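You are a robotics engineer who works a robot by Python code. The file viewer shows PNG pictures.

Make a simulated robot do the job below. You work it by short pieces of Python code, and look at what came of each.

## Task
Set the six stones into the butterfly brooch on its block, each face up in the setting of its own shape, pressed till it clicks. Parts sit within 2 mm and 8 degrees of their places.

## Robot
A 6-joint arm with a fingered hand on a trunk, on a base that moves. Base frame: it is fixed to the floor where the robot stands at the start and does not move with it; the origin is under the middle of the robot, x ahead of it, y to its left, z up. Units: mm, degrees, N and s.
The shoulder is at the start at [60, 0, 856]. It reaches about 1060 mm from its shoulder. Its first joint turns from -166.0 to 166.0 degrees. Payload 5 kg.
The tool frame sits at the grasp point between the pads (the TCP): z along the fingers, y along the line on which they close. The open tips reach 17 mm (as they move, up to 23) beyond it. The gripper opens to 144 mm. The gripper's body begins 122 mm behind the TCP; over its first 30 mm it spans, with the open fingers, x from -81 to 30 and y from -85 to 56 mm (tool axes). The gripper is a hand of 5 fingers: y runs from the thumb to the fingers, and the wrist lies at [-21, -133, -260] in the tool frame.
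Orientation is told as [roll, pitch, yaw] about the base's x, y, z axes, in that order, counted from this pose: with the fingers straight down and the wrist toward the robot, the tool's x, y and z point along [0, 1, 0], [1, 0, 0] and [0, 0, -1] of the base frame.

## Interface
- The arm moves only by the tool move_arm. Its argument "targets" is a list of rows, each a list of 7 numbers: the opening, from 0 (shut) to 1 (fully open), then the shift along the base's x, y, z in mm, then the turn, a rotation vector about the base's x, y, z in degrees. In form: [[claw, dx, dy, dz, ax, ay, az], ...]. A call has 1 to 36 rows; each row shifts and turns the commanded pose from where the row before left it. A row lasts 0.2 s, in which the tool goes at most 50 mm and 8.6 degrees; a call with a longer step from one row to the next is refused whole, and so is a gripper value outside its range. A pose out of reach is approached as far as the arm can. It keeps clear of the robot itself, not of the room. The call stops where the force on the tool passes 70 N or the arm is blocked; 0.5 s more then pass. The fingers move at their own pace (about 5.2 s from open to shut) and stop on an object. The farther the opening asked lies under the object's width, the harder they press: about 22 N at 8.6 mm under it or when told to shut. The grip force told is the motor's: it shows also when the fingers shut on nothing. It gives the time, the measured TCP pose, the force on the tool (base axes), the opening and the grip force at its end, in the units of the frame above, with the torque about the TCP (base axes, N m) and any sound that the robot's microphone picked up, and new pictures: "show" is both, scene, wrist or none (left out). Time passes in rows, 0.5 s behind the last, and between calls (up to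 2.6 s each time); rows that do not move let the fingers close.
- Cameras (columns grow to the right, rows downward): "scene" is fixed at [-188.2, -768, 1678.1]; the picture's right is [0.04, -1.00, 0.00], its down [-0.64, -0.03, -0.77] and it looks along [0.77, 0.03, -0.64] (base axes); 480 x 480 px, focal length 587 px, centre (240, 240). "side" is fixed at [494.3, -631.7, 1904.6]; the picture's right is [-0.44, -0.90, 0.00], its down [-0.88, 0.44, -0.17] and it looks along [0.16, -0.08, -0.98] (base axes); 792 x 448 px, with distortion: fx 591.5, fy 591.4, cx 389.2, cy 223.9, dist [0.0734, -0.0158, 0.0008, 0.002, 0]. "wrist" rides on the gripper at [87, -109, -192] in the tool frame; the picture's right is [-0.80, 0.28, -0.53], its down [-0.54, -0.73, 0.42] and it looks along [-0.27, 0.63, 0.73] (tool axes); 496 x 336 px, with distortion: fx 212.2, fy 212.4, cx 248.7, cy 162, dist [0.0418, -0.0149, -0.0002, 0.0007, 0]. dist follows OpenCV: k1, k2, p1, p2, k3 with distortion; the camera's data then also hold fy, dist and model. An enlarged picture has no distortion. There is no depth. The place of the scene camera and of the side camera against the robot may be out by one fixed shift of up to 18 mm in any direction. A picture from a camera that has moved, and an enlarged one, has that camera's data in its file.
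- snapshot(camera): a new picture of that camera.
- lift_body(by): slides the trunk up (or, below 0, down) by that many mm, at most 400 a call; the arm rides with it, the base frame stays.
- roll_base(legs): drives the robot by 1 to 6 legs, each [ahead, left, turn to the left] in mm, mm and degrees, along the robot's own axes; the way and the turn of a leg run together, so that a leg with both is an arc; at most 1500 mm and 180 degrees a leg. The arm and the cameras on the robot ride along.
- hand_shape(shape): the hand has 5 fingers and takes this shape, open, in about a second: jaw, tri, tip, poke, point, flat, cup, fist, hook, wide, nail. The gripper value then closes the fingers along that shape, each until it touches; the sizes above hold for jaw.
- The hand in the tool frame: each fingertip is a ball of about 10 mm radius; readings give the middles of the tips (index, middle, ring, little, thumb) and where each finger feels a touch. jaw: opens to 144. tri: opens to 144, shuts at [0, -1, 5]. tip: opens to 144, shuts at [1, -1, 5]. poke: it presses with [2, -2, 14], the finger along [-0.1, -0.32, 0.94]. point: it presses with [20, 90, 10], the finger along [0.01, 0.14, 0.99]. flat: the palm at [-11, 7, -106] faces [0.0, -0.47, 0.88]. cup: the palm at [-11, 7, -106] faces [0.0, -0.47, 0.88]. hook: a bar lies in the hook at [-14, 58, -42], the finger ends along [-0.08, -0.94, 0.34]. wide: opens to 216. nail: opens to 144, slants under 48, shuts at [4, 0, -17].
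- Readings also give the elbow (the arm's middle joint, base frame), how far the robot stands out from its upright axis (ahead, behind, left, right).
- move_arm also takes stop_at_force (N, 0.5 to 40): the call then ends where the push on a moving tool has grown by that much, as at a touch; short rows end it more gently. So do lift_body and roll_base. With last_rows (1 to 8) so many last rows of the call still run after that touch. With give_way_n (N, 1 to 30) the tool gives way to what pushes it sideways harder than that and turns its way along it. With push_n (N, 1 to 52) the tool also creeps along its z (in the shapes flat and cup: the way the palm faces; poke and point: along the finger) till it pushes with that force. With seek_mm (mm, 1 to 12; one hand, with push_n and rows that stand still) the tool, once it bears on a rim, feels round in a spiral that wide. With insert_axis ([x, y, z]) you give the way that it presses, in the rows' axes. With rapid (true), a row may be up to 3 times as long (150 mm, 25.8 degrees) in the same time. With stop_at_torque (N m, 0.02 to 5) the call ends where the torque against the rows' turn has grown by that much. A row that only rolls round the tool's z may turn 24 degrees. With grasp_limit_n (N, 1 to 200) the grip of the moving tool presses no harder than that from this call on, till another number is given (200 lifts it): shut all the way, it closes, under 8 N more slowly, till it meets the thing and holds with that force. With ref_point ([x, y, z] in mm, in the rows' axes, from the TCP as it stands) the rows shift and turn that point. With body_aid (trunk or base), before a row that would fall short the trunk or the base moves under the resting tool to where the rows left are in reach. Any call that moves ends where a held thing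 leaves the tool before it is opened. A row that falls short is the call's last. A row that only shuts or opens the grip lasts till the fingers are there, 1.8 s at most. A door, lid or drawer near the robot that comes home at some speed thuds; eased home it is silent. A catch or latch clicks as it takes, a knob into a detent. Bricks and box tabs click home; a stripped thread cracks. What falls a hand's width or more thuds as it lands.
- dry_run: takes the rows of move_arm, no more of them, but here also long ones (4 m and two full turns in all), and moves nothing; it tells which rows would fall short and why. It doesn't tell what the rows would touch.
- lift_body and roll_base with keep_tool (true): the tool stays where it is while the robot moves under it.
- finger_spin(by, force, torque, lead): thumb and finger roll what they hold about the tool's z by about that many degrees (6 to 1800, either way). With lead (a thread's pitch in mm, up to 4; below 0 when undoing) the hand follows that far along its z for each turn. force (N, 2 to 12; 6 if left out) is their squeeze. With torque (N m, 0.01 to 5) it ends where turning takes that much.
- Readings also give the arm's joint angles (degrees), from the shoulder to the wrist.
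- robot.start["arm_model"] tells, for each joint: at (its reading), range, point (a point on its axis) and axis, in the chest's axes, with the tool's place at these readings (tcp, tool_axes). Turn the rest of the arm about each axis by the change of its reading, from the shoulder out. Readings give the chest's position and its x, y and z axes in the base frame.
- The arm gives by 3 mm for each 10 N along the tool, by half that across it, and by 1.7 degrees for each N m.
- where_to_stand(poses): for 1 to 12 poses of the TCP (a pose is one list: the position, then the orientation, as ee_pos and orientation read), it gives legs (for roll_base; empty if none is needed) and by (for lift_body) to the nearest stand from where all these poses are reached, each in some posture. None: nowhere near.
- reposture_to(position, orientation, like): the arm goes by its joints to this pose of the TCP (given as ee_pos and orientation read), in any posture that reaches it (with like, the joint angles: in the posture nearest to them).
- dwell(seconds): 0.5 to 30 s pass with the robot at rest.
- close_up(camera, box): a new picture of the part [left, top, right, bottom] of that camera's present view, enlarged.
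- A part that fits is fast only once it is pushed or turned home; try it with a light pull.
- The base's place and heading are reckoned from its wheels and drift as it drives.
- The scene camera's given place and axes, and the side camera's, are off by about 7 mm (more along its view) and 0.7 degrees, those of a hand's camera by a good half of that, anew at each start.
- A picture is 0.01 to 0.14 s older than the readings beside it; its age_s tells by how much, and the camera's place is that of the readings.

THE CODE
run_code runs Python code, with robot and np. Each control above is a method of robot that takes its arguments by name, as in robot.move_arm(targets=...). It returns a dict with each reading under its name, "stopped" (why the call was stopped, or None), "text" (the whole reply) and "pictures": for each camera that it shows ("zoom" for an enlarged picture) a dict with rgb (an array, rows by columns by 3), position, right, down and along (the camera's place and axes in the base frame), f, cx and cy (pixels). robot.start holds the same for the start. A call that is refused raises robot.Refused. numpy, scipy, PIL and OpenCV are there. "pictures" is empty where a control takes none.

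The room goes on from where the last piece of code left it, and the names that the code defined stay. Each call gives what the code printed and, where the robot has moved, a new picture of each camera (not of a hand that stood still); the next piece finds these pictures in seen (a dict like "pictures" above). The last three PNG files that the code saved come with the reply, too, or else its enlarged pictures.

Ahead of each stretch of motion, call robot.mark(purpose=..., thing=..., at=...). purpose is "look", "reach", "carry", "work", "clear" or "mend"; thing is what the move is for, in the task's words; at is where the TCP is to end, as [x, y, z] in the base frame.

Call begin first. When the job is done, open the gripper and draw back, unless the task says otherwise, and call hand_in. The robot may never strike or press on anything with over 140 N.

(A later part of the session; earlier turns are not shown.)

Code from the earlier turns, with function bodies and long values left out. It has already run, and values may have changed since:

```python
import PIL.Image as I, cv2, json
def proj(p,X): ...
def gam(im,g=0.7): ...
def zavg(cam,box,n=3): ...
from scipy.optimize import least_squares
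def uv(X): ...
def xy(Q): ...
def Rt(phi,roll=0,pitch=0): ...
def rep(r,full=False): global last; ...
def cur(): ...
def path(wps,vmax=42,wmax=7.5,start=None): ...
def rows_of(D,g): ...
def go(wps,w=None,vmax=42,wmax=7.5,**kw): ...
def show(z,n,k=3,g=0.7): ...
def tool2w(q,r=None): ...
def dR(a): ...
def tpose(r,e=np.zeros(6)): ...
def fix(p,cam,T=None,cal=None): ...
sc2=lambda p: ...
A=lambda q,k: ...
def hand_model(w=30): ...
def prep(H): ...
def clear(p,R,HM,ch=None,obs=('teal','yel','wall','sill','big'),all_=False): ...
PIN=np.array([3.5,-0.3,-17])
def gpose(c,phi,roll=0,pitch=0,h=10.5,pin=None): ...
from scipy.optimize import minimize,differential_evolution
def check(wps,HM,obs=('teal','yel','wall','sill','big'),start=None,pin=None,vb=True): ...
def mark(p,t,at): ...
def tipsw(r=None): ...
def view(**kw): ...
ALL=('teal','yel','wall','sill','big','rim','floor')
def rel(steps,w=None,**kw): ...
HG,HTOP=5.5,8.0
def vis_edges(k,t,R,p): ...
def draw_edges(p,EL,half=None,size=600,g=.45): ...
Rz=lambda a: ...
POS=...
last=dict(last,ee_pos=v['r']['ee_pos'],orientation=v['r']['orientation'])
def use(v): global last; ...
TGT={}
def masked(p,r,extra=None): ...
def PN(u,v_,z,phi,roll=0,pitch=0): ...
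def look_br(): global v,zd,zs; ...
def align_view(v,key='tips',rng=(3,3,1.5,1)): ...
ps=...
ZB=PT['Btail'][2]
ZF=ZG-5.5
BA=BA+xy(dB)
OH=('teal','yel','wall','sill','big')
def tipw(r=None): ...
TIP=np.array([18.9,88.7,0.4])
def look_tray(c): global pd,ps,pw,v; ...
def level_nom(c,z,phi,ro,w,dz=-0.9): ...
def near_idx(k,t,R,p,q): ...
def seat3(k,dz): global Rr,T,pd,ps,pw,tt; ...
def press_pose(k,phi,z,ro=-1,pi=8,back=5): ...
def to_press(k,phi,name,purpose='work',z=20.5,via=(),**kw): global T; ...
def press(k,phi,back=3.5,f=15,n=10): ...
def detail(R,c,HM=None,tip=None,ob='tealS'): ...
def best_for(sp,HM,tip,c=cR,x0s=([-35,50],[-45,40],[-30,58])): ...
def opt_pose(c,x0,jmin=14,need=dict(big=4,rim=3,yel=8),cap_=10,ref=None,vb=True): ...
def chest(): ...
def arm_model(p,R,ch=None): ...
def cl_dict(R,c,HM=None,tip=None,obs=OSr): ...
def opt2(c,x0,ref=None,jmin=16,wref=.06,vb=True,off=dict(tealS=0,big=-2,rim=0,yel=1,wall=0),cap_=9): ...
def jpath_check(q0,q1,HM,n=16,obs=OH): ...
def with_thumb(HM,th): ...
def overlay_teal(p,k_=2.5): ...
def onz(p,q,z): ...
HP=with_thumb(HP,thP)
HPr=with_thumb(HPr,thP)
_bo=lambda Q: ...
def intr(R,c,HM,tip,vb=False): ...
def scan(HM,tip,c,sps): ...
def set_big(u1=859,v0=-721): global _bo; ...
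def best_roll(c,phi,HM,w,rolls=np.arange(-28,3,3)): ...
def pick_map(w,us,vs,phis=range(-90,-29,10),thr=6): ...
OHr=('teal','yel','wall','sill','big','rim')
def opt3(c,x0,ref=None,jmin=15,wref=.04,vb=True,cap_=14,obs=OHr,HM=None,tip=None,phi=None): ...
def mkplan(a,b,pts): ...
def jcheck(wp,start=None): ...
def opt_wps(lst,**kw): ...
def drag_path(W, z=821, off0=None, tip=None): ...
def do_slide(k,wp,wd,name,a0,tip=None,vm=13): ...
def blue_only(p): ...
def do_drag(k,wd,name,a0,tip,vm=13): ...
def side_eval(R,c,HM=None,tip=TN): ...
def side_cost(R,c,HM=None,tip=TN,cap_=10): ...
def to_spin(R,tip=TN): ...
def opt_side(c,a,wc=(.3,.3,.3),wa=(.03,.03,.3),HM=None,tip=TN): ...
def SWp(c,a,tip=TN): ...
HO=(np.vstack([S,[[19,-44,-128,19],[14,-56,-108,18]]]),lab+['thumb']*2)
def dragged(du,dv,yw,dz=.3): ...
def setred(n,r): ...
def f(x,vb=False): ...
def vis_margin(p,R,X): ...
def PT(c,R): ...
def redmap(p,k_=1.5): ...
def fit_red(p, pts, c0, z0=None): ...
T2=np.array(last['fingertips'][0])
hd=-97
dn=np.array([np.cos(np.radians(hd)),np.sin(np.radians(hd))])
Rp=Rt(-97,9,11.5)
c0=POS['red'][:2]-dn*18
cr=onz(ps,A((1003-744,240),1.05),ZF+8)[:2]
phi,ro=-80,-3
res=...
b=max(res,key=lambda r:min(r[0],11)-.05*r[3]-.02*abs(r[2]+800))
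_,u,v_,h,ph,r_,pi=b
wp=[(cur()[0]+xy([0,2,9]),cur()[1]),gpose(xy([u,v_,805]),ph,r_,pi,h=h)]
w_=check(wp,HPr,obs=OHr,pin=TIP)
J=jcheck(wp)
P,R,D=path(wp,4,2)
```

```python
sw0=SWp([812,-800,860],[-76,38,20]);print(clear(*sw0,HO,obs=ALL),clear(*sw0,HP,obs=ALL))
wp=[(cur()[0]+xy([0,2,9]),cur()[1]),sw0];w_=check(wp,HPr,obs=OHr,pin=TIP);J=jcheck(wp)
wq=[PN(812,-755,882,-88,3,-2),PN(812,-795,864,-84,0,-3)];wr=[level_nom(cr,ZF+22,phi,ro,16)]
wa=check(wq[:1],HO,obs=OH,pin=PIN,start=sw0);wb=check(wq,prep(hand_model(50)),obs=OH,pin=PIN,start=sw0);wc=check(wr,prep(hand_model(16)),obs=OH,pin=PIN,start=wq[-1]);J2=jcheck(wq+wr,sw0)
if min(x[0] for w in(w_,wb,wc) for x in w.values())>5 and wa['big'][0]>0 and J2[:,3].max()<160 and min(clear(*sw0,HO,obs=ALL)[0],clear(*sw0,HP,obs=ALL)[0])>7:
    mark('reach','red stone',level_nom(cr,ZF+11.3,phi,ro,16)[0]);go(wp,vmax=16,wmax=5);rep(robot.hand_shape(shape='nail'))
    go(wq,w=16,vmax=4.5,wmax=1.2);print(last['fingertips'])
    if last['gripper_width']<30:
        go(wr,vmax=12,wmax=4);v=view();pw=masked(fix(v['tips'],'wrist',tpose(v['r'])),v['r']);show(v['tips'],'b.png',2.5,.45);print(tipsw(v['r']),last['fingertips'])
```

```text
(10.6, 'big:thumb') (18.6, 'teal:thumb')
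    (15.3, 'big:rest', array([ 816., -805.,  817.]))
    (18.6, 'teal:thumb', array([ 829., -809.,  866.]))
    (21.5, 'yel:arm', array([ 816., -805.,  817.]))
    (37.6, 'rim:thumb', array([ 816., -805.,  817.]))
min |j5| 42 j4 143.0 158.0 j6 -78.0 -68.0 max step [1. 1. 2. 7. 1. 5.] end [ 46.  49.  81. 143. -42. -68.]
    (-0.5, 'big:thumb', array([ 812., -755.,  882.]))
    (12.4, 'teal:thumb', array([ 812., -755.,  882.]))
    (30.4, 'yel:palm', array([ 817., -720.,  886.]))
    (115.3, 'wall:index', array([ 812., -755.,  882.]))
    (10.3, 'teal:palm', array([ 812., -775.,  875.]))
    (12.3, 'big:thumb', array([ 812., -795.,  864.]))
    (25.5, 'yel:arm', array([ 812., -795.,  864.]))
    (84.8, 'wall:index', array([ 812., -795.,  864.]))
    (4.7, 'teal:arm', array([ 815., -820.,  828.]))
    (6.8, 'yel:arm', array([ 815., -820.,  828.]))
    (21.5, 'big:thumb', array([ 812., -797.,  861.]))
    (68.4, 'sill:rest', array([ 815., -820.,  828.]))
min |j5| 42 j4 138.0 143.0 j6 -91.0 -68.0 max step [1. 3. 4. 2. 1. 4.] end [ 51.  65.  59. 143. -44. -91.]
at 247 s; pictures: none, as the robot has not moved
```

```python
wq=[PN(810,-755,890,-88,3,0),PN(811,-795,866,-84,0,-3)];phi=-81;wr=[level_nom(cr,ZF+22,phi,ro,16)]
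wa=check(wq[:1],HO,obs=OH,pin=PIN,start=sw0,vb=False);wb=check(wq,prep(hand_model(50)),obs=OH,pin=PIN,start=sw0,vb=False);wc=check(wr,prep(hand_model(16)),obs=OH,pin=PIN,start=wq[-1]);print(wa['big'],wb['big'])
if wa['big'][0]>8 and min(x[0] for w in(wb,wc) for x in w.values())>2:
    mark('reach','red stone',level_nom(cr,ZF+11.3,phi,ro,16)[0]);go(wp,vmax=16,wmax=5);rep(robot.hand_shape(shape='nail'))
    go(wq,w=16,vmax=4.5,wmax=1.2);print(last['fingertips'])
    if last['gripper_width']<40:
        go(wr,vmax=9,wmax=4);v=view();pw=masked(fix(v['tips'],'wrist',tpose(v['r'])),v['r']);show(v['tips'],'b.png',2.5,.45);print(tipsw(v['r']),last['fingertips'])
```

```text
(3.4, 'teal:arm', array([ 815., -820.,  828.]))
    (8.6, 'yel:arm', array([ 815., -820.,  828.]))
    (22.6, 'big:thumb', array([ 812., -802.,  856.]))
    (68.5, 'sill:rest', array([ 815., -820.,  828.]))
(10.4, 'big:thumb', array([ 811., -751.,  890.])) (14.2, 'big:thumb', array([ 811., -795.,  866.]))
t 248.1 stop None | uv [ 816.17 -717.19  868.  ] phi -93.7 ori [9.4, 3.5, -108.2] F [0.2, 0.6, -0.2] w 0.0 gf 0.0
    {"joints allow a turn about the tool's z of": [20.0, -40.0]}
t 249.0 stop None | uv [ 816.07 -717.22  867.5 ] phi -93.8 ori [9.6, 3.2, -108.3] F [0.7, 1.4, -0.6] w 134.1 gf 0.2
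t 253.7 stop None | uv [ 808.21 -798.27  849.6 ] phi -83.7 ori [-0.3, -3.0, -98.2] F [0.1, 0.1, -0.1] w 16.6 gf 0.0
    {"joints allow a turn about the tool's z of": [30.0, -30.0]}
[[4.2, 19.1, -16.0], [-13.0, -5.2, -67.3], [-36.2, -10.8, -79.5], [-50.7, -11.0, -88.1], [2.8, -20.1, -17.4]]
t 255.4 stop None | uv [ 811.46 -819.22  810.9 ] phi -82.1 ori [-3.1, -1.4, -96.6] F [-0.3, 0.2, -0.9] w 16.6 gf 0.0
    {"joints allow a turn about the tool's z of": [30.0, -20.0]}
[array([ 819.28, -836.5 ,  827.46]), array([ 812.56, -797.84,  828.03])] [[4.2, 19.1, -16.0], [-13.0, -5.2, -67.3], [-36.2, -10.8, -79.5], [-50.7, -11.0, -88.1], [2.8, -20.1, -17.4]]
at 255 s; pictures: scene, wrist, side, b.png
```

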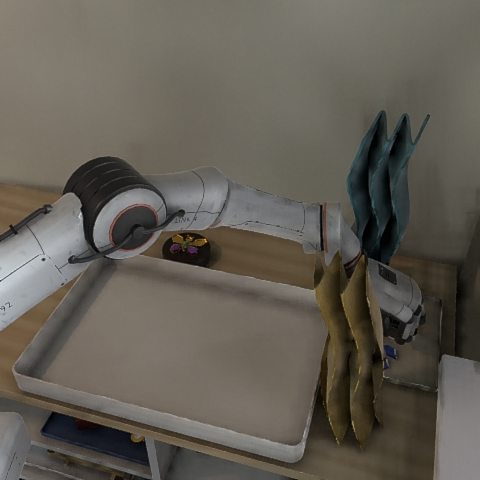

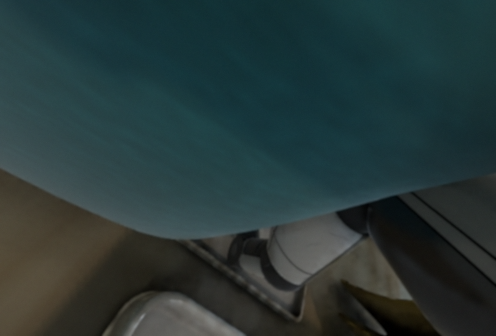

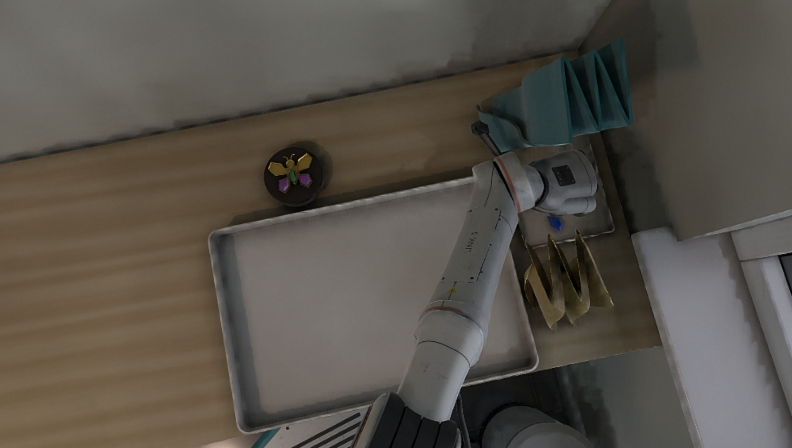

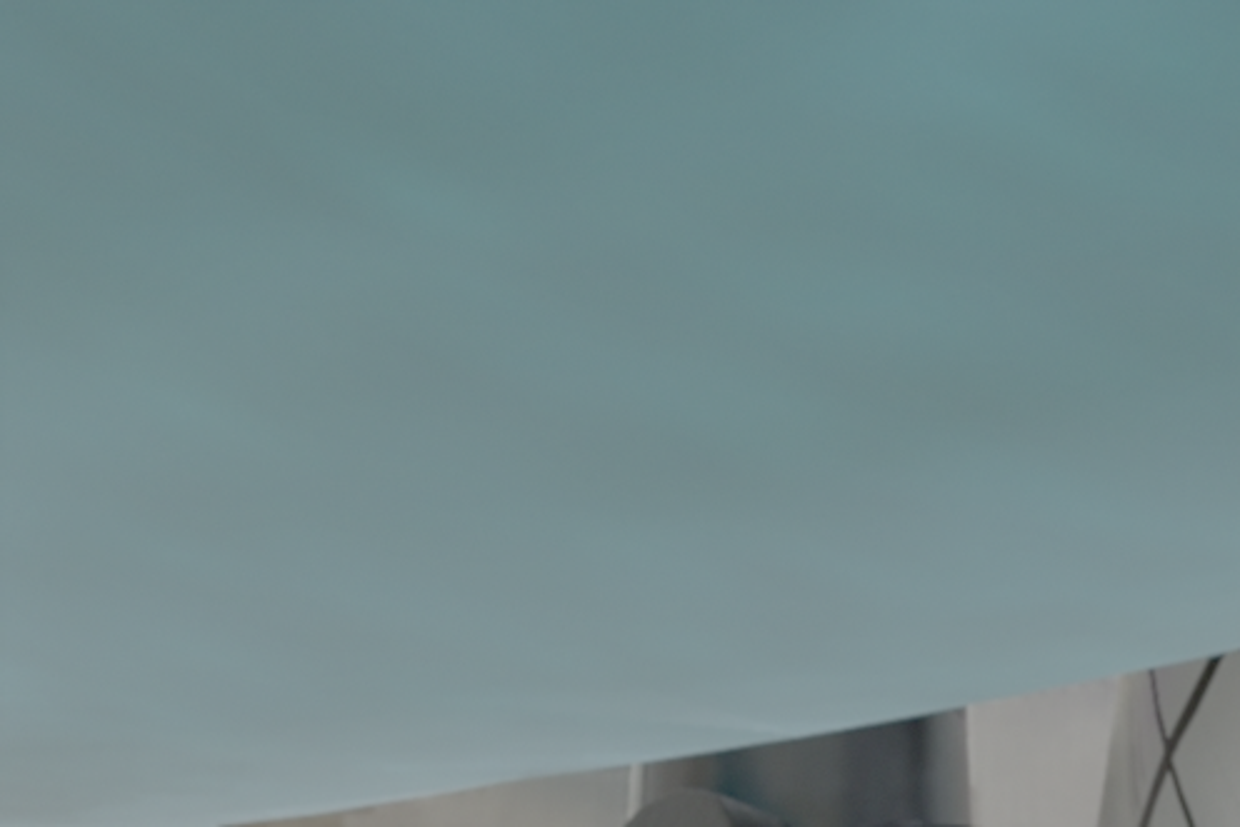

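```python
ps_old=ps
zs1=sc2(zavg('scene',[355,290,435,370],4));im=cv2.resize(gam(zs1['rgb'],.45),None,fx=2,fy=2,interpolation=cv2.INTER_CUBIC)
for t_,r_ in zip(last['fingertips'],(9.5,9.5,9,8.5,11)):
    X=tool2w(np.array(t_),v['r']);d=(X-zs1['position'])@zs1['along'];cv2.circle(im,tuple((proj(zs1,X)[0]*2).astype(int).tolist()),int(zs1['f']*r_/d*2),(255,255,0),1)
cv2.circle(im,tuple((proj(zs1,xy([*cr,ZF+8]))[0]*2).astype(int).tolist()),3,(0,255,0),-1)
def red_only(p):
    q=dict(p);a=np.asarray(p['rgb']).astype(float);m=np.clip(((a[...,0]-a[...,1]*1.5+a[...,2]*.5)/(a.sum(2)+1)-.02)*8,0,1);q['rgb']=(np.dstack([200-150*m]*3)).astype(np.uint8);return q
I.fromarray(np.hstack([im,draw_edges(ps_old,[vis_edges('red',xy([*cr,ZF]),Rz(0),ps_old)],size=960)])).save('a.png')
```

```text
at 255 s; pictures: a.png
```

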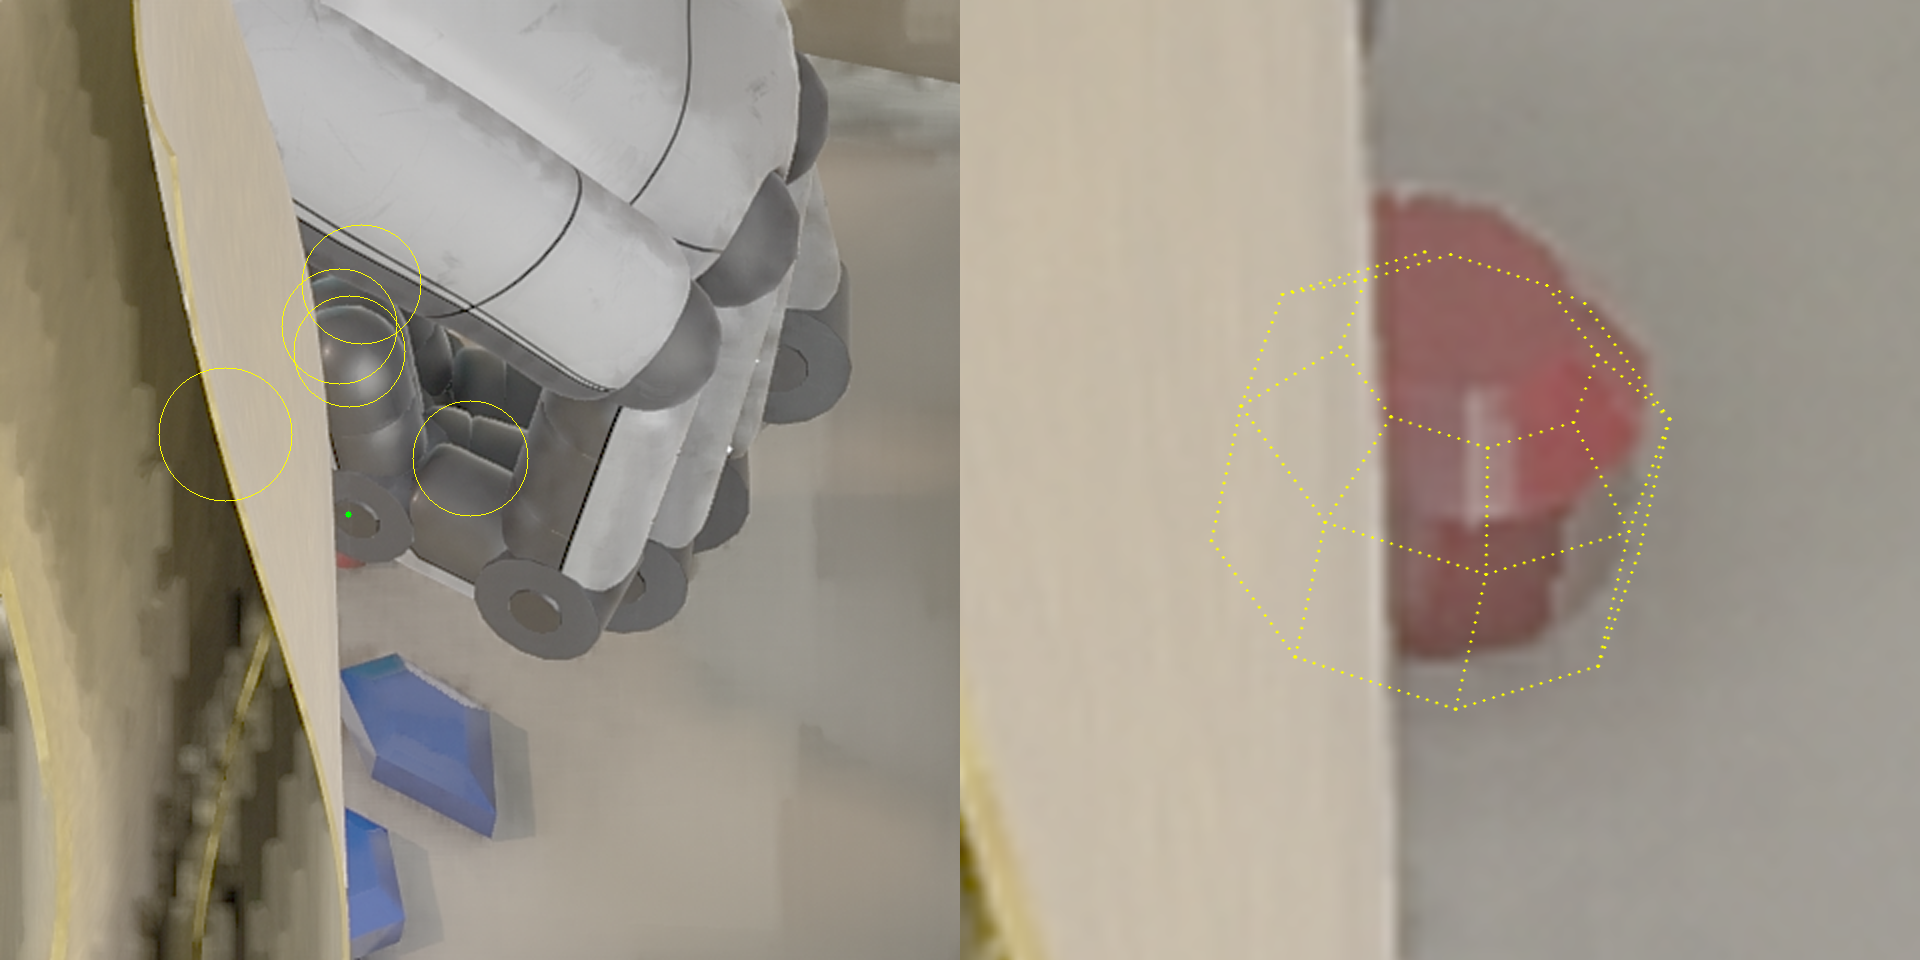

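```python
k='red';cr=np.array([816.8,-818.3]);POS['red']=np.r_[cr,0];tw=tipsw(v['r']);d=cr-(tw[0]+tw[1])[:2]/2;print(d)
r=rel([[d[0]/2,d[1]/2,-3],[d[0]/2,d[1]/2,-4]]+[[0,0,-1]]*9,stop_at_force=2);print(tipsw(),last['fingertips'])
if r['stopped'] and min(t[2] for t in tipsw())<ZF+13:
    rel([[0,0,0]],w=0,grasp_limit_n=4);print(last['fingertips'])
    if last.get('touch') and last['touch'][0] and last['touch'][4]:
        mark('carry','red stone',xy([*TGT['red'][:2],832]));rel([[0,0,4],[-2,2,8]]);print(last['fingertips'])
show(zavg('scene',[355,290,435,370],2),'a.png',2,.45)
```

```text
[ 0.88 -1.13]
t 258.1 stop stopped in row 11: the force on the tool changed by as much as was asked; the commanded pose now lies on the row's line, as far along as the tool got | uv [ 811.15 -821.99  799.8 ] phi -82.1 ori [-3.1, -1.6, -96.6] F [-0.1, 0.0, 2.2] w 16.1 gf 0.0
    {'touch': [[8.8, 13.1, -4.6], None, None, None, None], "joints allow a turn about the tool's z of": [30.0, -20.0], 'stopped in row 11': "the force on the tool changed by as much as was asked; the commanded pose now lies on the row's line, as far along as the tool got"}
[array([ 819.22, -838.78,  816.52]), array([ 812.66, -802.99,  817.79])] [[4.8, 18.2, -16.5], [-13.0, -5.2, -67.3], [-36.2, -10.8, -79.5], [-50.7, -11.0, -88.1], [3.1, -18.1, -18.7]]
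t 259.4 stop None | uv [ 811.06 -820.87  797.6 ] phi -82.1 ori [-3.1, -1.6, -96.6] F [0.0, -0.9, 1.3] w 6.0 gf 4.3
    {'mean force': [-0.31, -0.65, 1.71], 'touch': [[5.7, 5.4, -11.9], None, None, None, [5.8, -6.9, -12.1]], "joints allow a turn about the tool's z of": [30.0, -20.0]}
[[4.7, 12.7, -16.4], [-11.3, -6.6, -75.3], [-35.3, -10.1, -85.0], [-51.4, -9.8, -93.4], [2.8, -14.4, -18.3]]
t 260.3 stop None | uv [ 808.43 -819.07  809.5 ] phi -82.1 ori [-3.1, -1.6, -96.6] F [-0.8, 0.4, 0.7] w 4.9 gf 4.2
    {'touch': [[7.2, 4.6, -11.6], None, None, None, [6.1, -7.0, -8.5]], "joints allow a turn about the tool's z of": [30.0, -20.0]}
[[5.1, 11.6, -16.6], [-11.4, -5.5, -78.7], [-34.4, -7.4, -88.5], [-52.3, -9.1, -97.0], [2.8, -14.4, -18.3]]
at 260 s; pictures: scene, wrist, side, a.png
```

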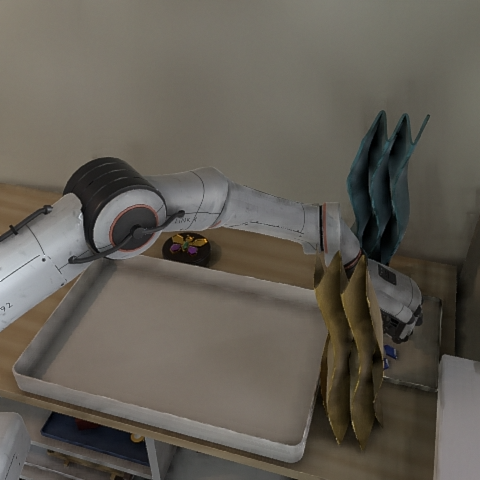

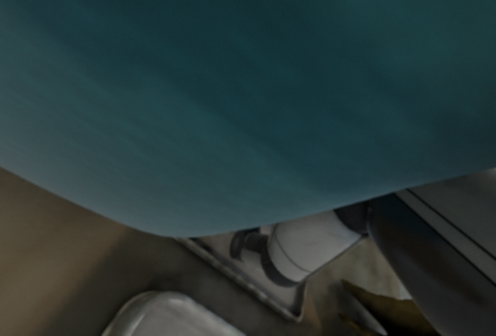

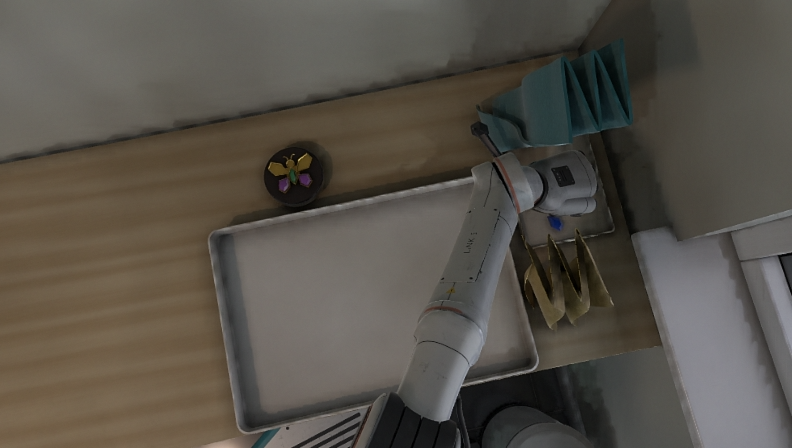

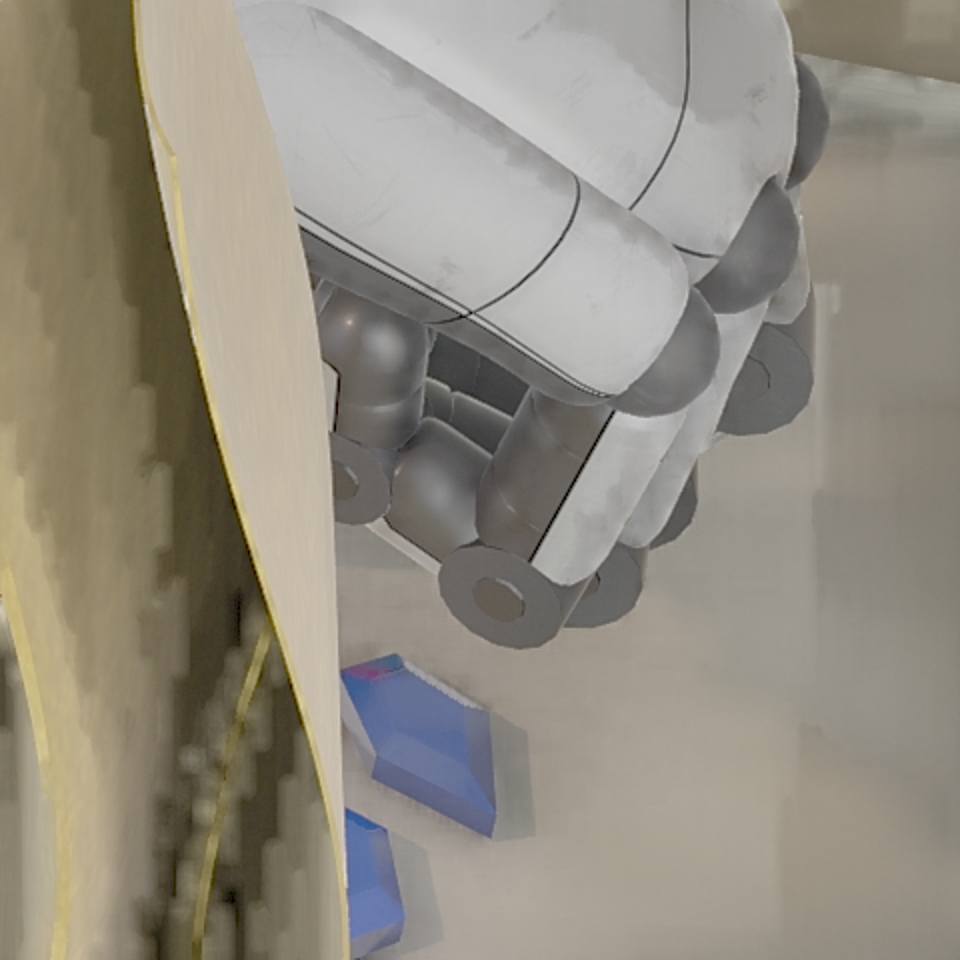

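```python
import inspect
p,R=cur();print(uv(p+R@PIN),tipsw())
HELD=(np.array([5.5,-1.3,-4.]),R.T@Rz(0))
HM=prep(hand_model(6));tg=TGT['red']
Rf=Rt(-80,-3,-1.6)
fin=(xy([*tg[:2],ZB+9])-Rf@HELD[0],Rf)
wp=[(xy([797,-785,864])-R@PIN,R),PN(785,-660,892,-74,-8,0),PN(890,-440,882,-77,-4,-2),fin]
check(wp,HM,obs=OH,pin=PIN);J=jcheck(wp);print(J[::3].round())
P,Rr,D=path(wp);print(len(D));print(robot.dry_run(targets=rows_of(D,0))['text'])
```

```text
[ 812.7  -817.71  826.27] [array([ 815.89, -829.29,  826.12]), array([ 810.13, -803.8 ,  827.21])]
    (7.1, 'teal:arm', array([ 813., -818.,  826.]))
    (10.1, 'yel:arm', array([ 813., -818.,  826.]))
    (19.6, 'big:thumb', array([ 795., -777.,  868.]))
    (46.4, 'wall:cam', array([ 953., -360.,  854.]))
min |j5| 44 j4 136.0 156.0 j6 -89.0 -54.0 max step [2. 3. 4. 2. 2. 2.] end [ 11.  62.  61. 156. -74. -54.]
[[ 51.  65.  60. 142. -45. -89.]
 [ 50.  57.  70. 140. -44. -85.]
 [ 47.  49.  80. 138. -44. -83.]
 [ 42.  44.  89. 137. -45. -82.]
 [ 37.  41.  93. 136. -47. -76.]
 [ 31.  41.  94. 137. -51. -69.]
 [ 25.  44.  90. 140. -55. -63.]
 [ 20.  47.  84. 145. -60. -59.]
 [ 15.  53.  76. 150. -66. -56.]
 [ 12.  61.  63. 155. -73. -54.]]
14
every row is in reach
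fingertips at the last pose, as now bent (base frame): [[834.0, -600.0, 853.0], [822.0, -581.0, 917.0], [799.0, -576.0, 927.0], [783.0, -573.0, 937.0], [834.0, -573.0, 855.0]]
at 260 s; pictures: scene, wrist, side
```

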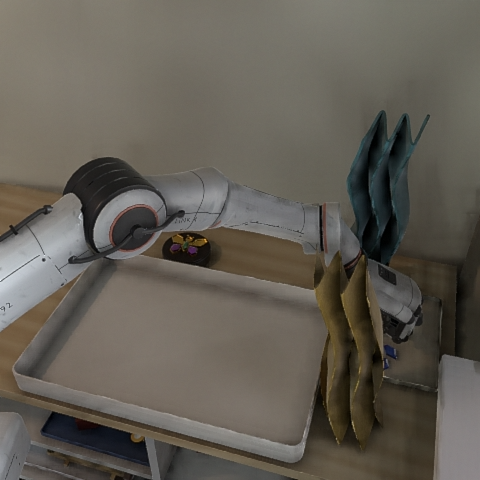

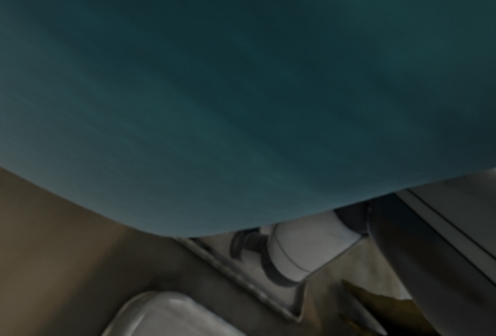

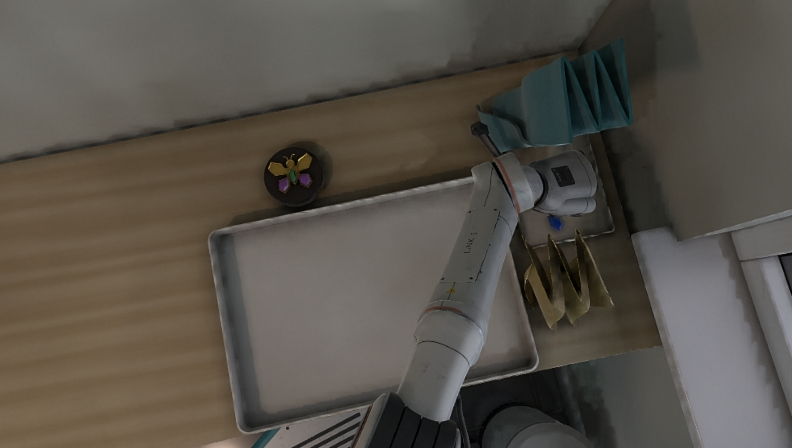

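```python
mark('carry','red stone',fin[0]-[0,0,9])
r=go(wp);print(last['fingertips'])
look_br()
```

```text
t 264.6 stop None | uv [ 949.19 -361.66  838.  ] phi -79.9 ori [-2.8, -1.3, -94.4] F [-0.4, 1.0, -1.1] w 4.9 gf 4.0
    {'touch': [[6.9, 4.4, -10.5], None, None, None, [6.9, -6.7, -8.9]], "joints allow a turn about the tool's z of": [10.0, -60.0]}
[[5.1, 11.6, -16.6], [-11.4, -5.5, -78.7], [-34.4, -7.4, -88.5], [-52.3, -9.1, -97.0], [2.8, -14.4, -18.3]]
at 265 s; pictures: scene, wrist, side, a.png, b.png, c.png
```

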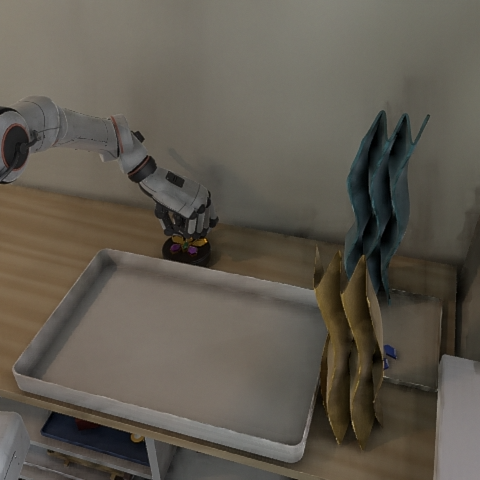

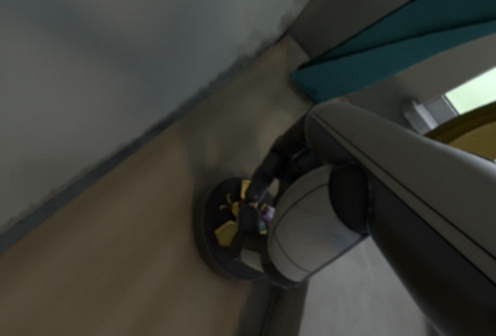

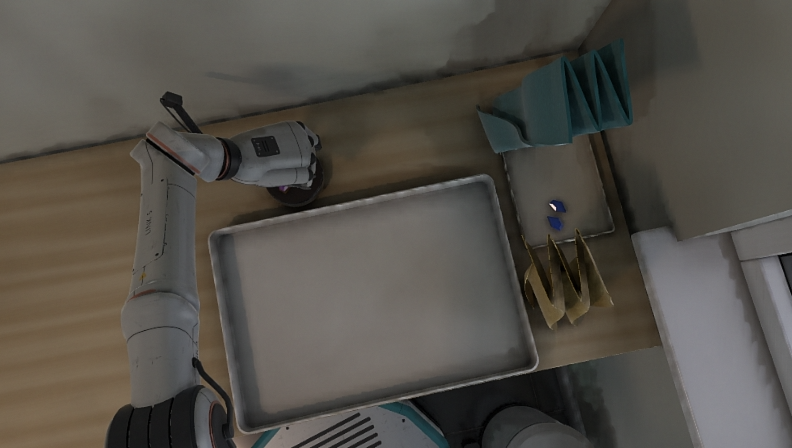

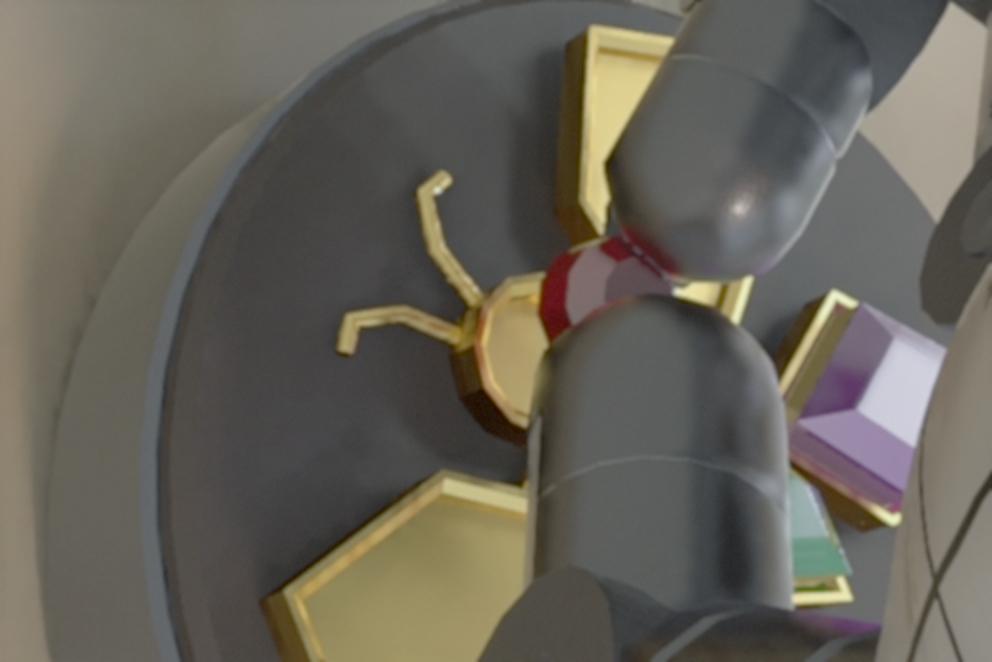

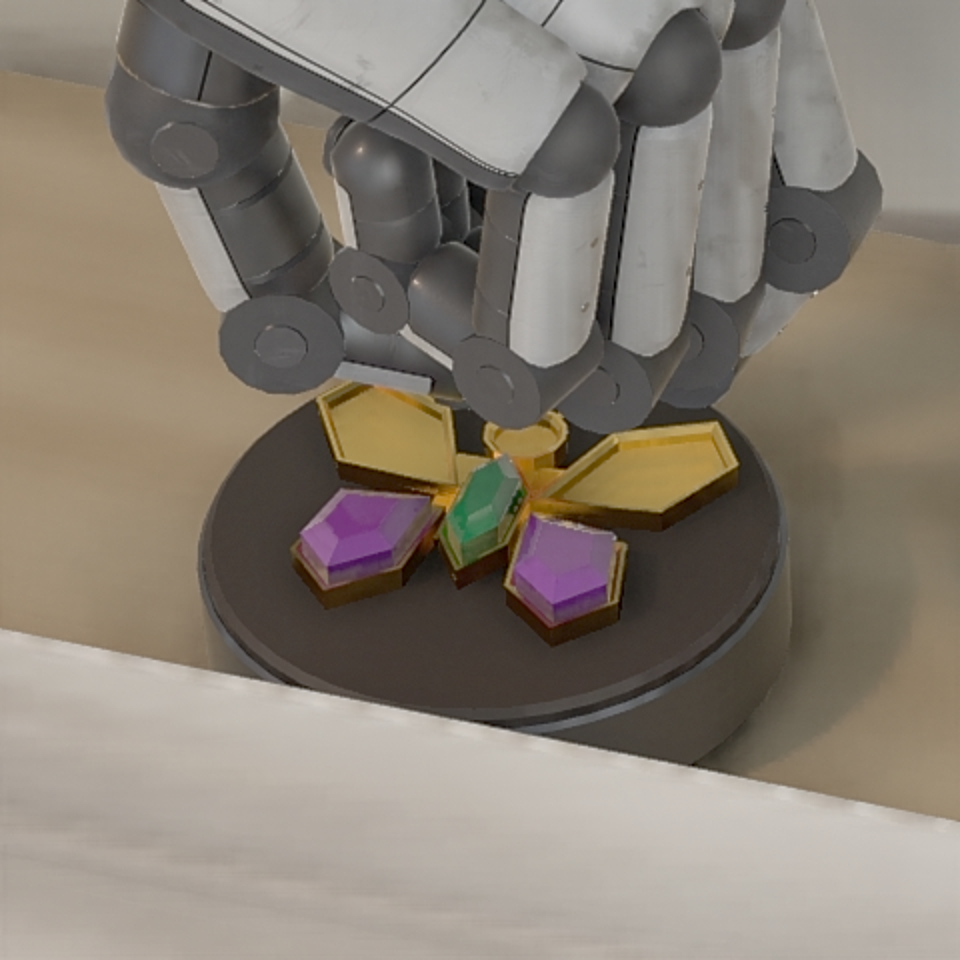

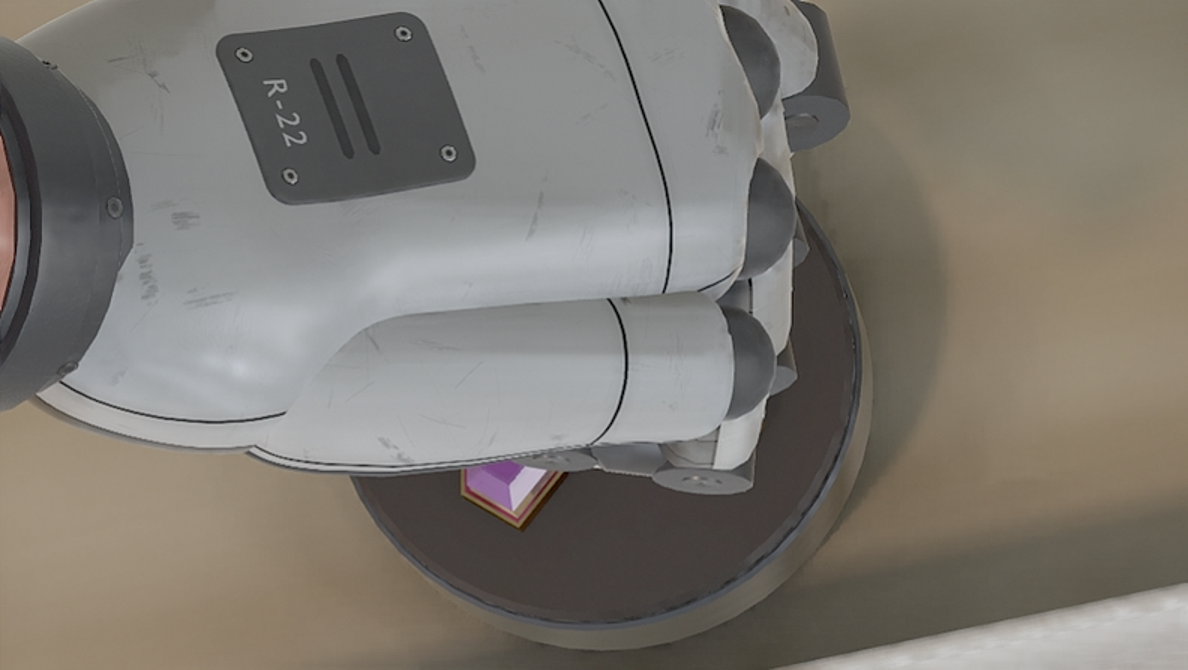

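```python
v['tips']=zavg('wrist',[190,178,278,238],10)
imb=align_view(v);T=tpose(v['ra']);pw=masked(fix(v['tips'],'wrist',T),v['ra'])
im=gam(v['tips']['rgb'],.42)[100:230,215:365];I.fromarray(im).resize((1200,1040),I.BICUBIC).save('a.png')
I.fromarray(imb).resize((900,900)).save('b.png')
```

```text
brooch seen off by [1.4  0.03 0.32] score 0.21
at 265 s; pictures: a.png, b.png
```

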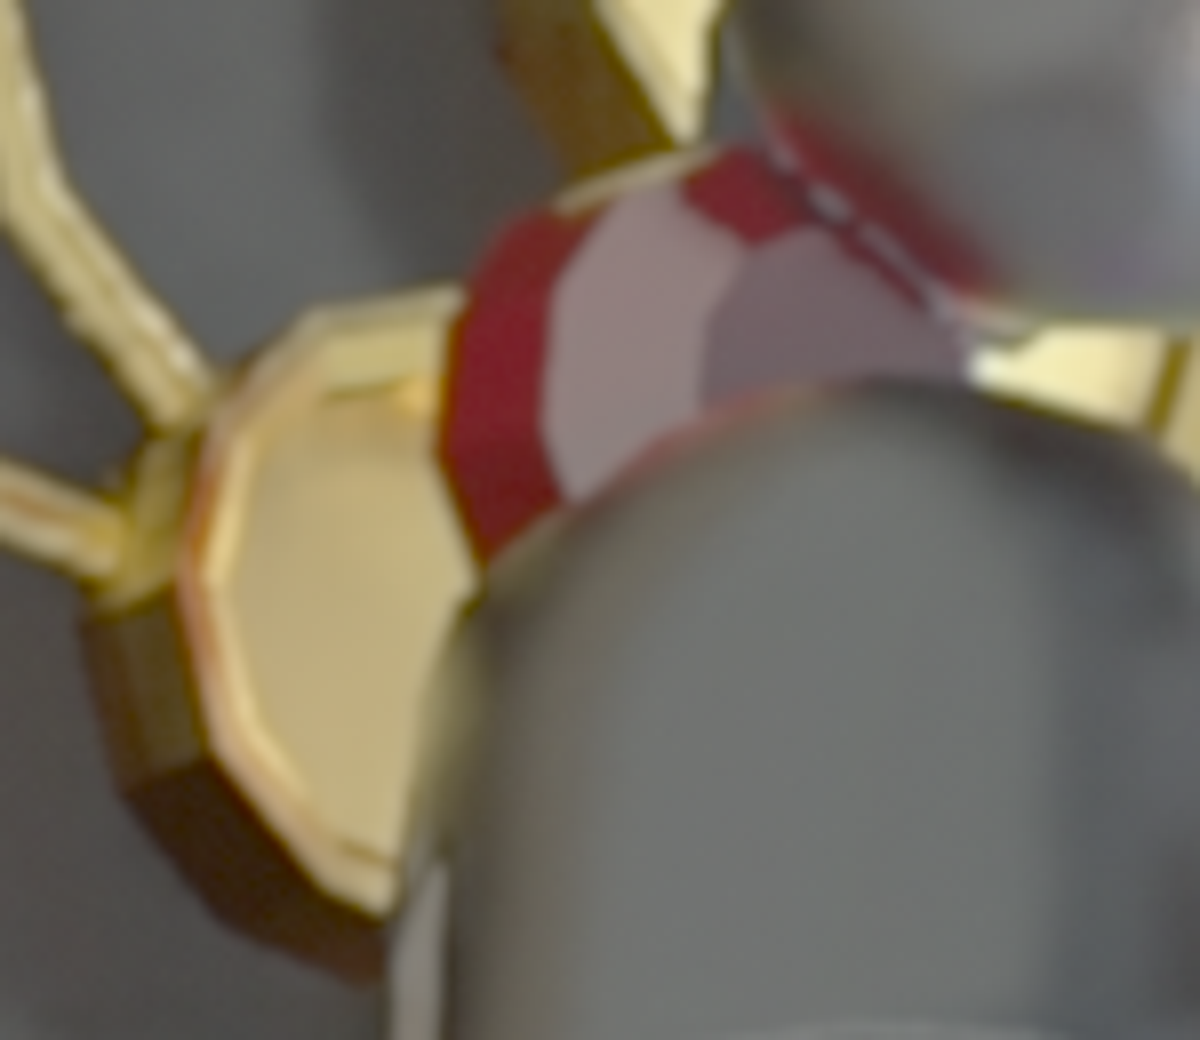

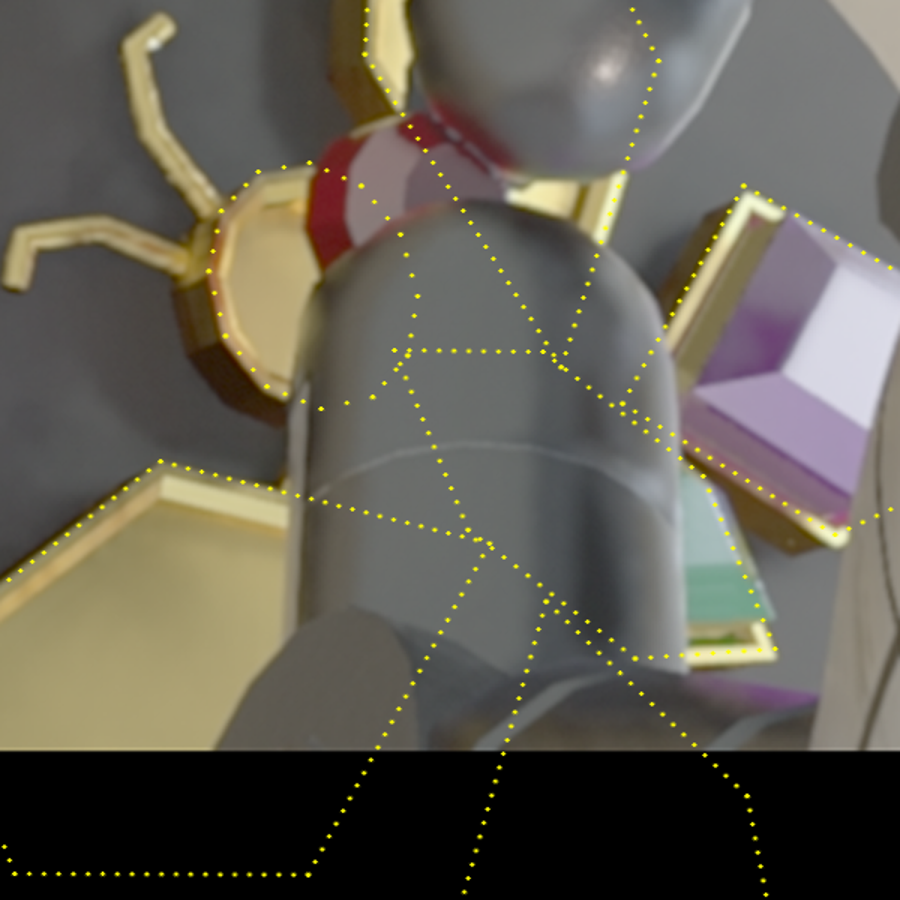

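```python
C=lambda q:np.array(q)/8+[215,100]-0.44
Q=uv(BA);m=np.linalg.norm(Q[:,:2]-tg[:2],axis=1)<8.6
d=(BA[m]-xy([*tg[:2],ZB]));print(np.c_[np.hypot(d[:,0],d[:,1]),np.degrees(np.arctan2(d[:,1],d[:,0]))%30,d[:,2]].round(1))
for q in [(312,311),(208,418),(178,575),(210,760),(318,888)]:
    X=onz(pw,C(q),ZB) if True else 0
    d=np.ravel(X)-xy([*tg[:2],ZB]);print(q,np.hypot(d[0],d[1]).round(2),(np.degrees(np.arctan2(d[1],d[0]))).round(1))
print(HG,HTOP)
```

```text
[[ 7.1 16.6 -0. ]
 [ 8.1 19.  -0. ]
 [ 8.1 19.  -0. ]
 [ 8.1 19.  -0. ]
 [ 8.1 19.  -0. ]
 [ 8.1 19.  -0. ]
 [ 8.1 19.  -0. ]
 [ 8.1 19.  -0. ]
 [ 8.1 19.  -0. ]
 [ 8.1 19.  -0. ]
 [ 8.1 19.  -0. ]
 [ 8.1 19.  -0. ]
 [ 8.1 19.  -0. ]]
(312, 311) 257.82 60.4
(208, 418) 261.97 60.7
(178, 575) 264.68 61.3
(210, 760) 266.11 62.2
(318, 888) 264.93 63.1
5.5 8.0
at 265 s; pictures: none, as the robot has not moved
```

```python
XX=np.array([xy(onz(pw,C(q),ZB)) for q in [(450,287),(312,311),(208,418),(178,575),(210,760),(318,888),(395,918)]])
e=np.diff(XX,axis=0);print('side len',np.linalg.norm(e,axis=1),'dir',np.degrees(np.arctan2(e[:,1],e[:,0])))
d=XX-xy([*tg[:2],ZB]);print(np.hypot(d[:,0],d[:,1]),np.degrees(np.arctan2(d[:,1],d[:,0])))
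def fitr(pts,n=12,free_r=True,tsg=8,r0=6.2,pr=(-3.5,2)):
    def mk(x):
        return xy([tg[0]+x[0],tg[1]+x[1],ZB+x[2]]),dR(xy([x[3],x[4],0]))@Rz(x[5])
    def f(x):
        t,R=mk(x);o=[]
        for l,i,q in pts:
            a=i*2*np.pi/n;rr=x[6]*(1 if l<2 else x[7]);o.append(proj(pw,t+R@[rr*np.cos(a),rr*np.sin(a),(0,x[8],x[9])[l]])[0]-C(q))
        q=T[1].T@(t-T[0])
        return np.r_[np.concatenate(o)/.7,x[3:5]/tsg,(q[2]-pr[0])/pr[1],(q[1]+1.4)/.7,(x[6]-r0)/(.5 if free_r else .01),(x[7]-.6)/.03,(x[8]-5.5)/.4,(x[9]-8)/.4]
    r=min([least_squares(f,[0,0,9,0,0,a,6,.6,5.5,8]) for a in range(0,360,45)],key=lambda r:r.cost);t,R=mk(r.x)
    print(n,r.x,'cost %.1f'%r.cost,'tool',T[1].T@(t-T[0]));return t,R,r.x
pts=[(0,0,(520,213)),(0,1,(455,320)),(0,2,(441,448)),(0,3,(485,572)),(1,0,(620,205)),(1,1,(552,290)),(1,2,(541,415)),(2,-1,(815,228)),(2,0,(750,247)),(2,1,(708,320)),(2,2,(700,400))]
for n in(8,10,12,14):fitr(pts,n)
```

```text
side len [4.24 4.34 4.07 4.44 4.03 2.21] dir [  34.08   63.26   94.83  118.42  155.14 -174.98]
[7.9  7.89 8.05 8.11 8.68 8.61 8.23] [-71.64 -40.48  -8.89  20.3   50.7   77.63  92.52]
8 [  4.01   0.36  10.04  -4.72  -9.12 -46.89   4.26   0.64   4.24   8.03] cost 60.7 tool [10.28 -0.86 -4.57]
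10 [  3.04   0.22  10.63  -8.35  -4.42 322.71   5.01   0.62   4.58   8.24] cost 19.5 tool [ 9.26 -0.87 -5.11]
12 [  2.16   0.08  11.15 -10.34  -1.36 329.41   5.78   0.62   4.83   8.26] cost 9.8 tool [ 8.35 -0.87 -5.58]
14 [  1.36  -0.05  11.66 -11.65   0.85 334.38   6.54   0.62   5.05   8.2 ] cost 13.1 tool [ 7.52 -0.87 -6.06]
at 265 s; pictures: none, as the robot has not moved
```

```python
ims=[]
for tsg,P_ in((8,pts),(2,pts),(8,[q for q in pts if not(q[0]==2 and q[1]<1) and not(q[0]==1 and q[1]==0)])):
    ts,Rs_,x=fitr(P_,12,tsg=tsg);setred(12,x[6]);ims.append(draw_edges(pw,[vis_edges('red',ts,Rs_,pw)],half=50))
I.fromarray(np.hstack(ims)).save('a.png')
z=v['tips']['rgb'][112:180,264:344].astype(float);z=np.log(z+6);z=(z-np.percentile(z,2,axis=(0,1)))/(np.percentile(z,88,axis=(0,1))-np.percentile(z,2,axis=(0,1)));z=np.clip(z,0,1)**1.6
I.fromarray((z*255).astype('uint8')).resize((1120,952),I.BICUBIC).save('b.png')
```

```text
12 [  2.16   0.08  11.15 -10.34  -1.36 329.41   5.78   0.62   4.83   8.26] cost 9.8 tool [ 8.35 -0.87 -5.58]
12 [  1.93  -0.01  10.59  -6.93  -2.76 328.12   5.85   0.62   4.47   7.74] cost 18.9 tool [ 8.14 -0.84 -5.01]
12 [  2.11   0.05  11.31 -11.05  -0.36 329.53   5.88   0.58   5.12   8.11] cost 4.7 tool [ 8.29 -0.85 -5.74]
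at 265 s; pictures: a.png, b.png
```

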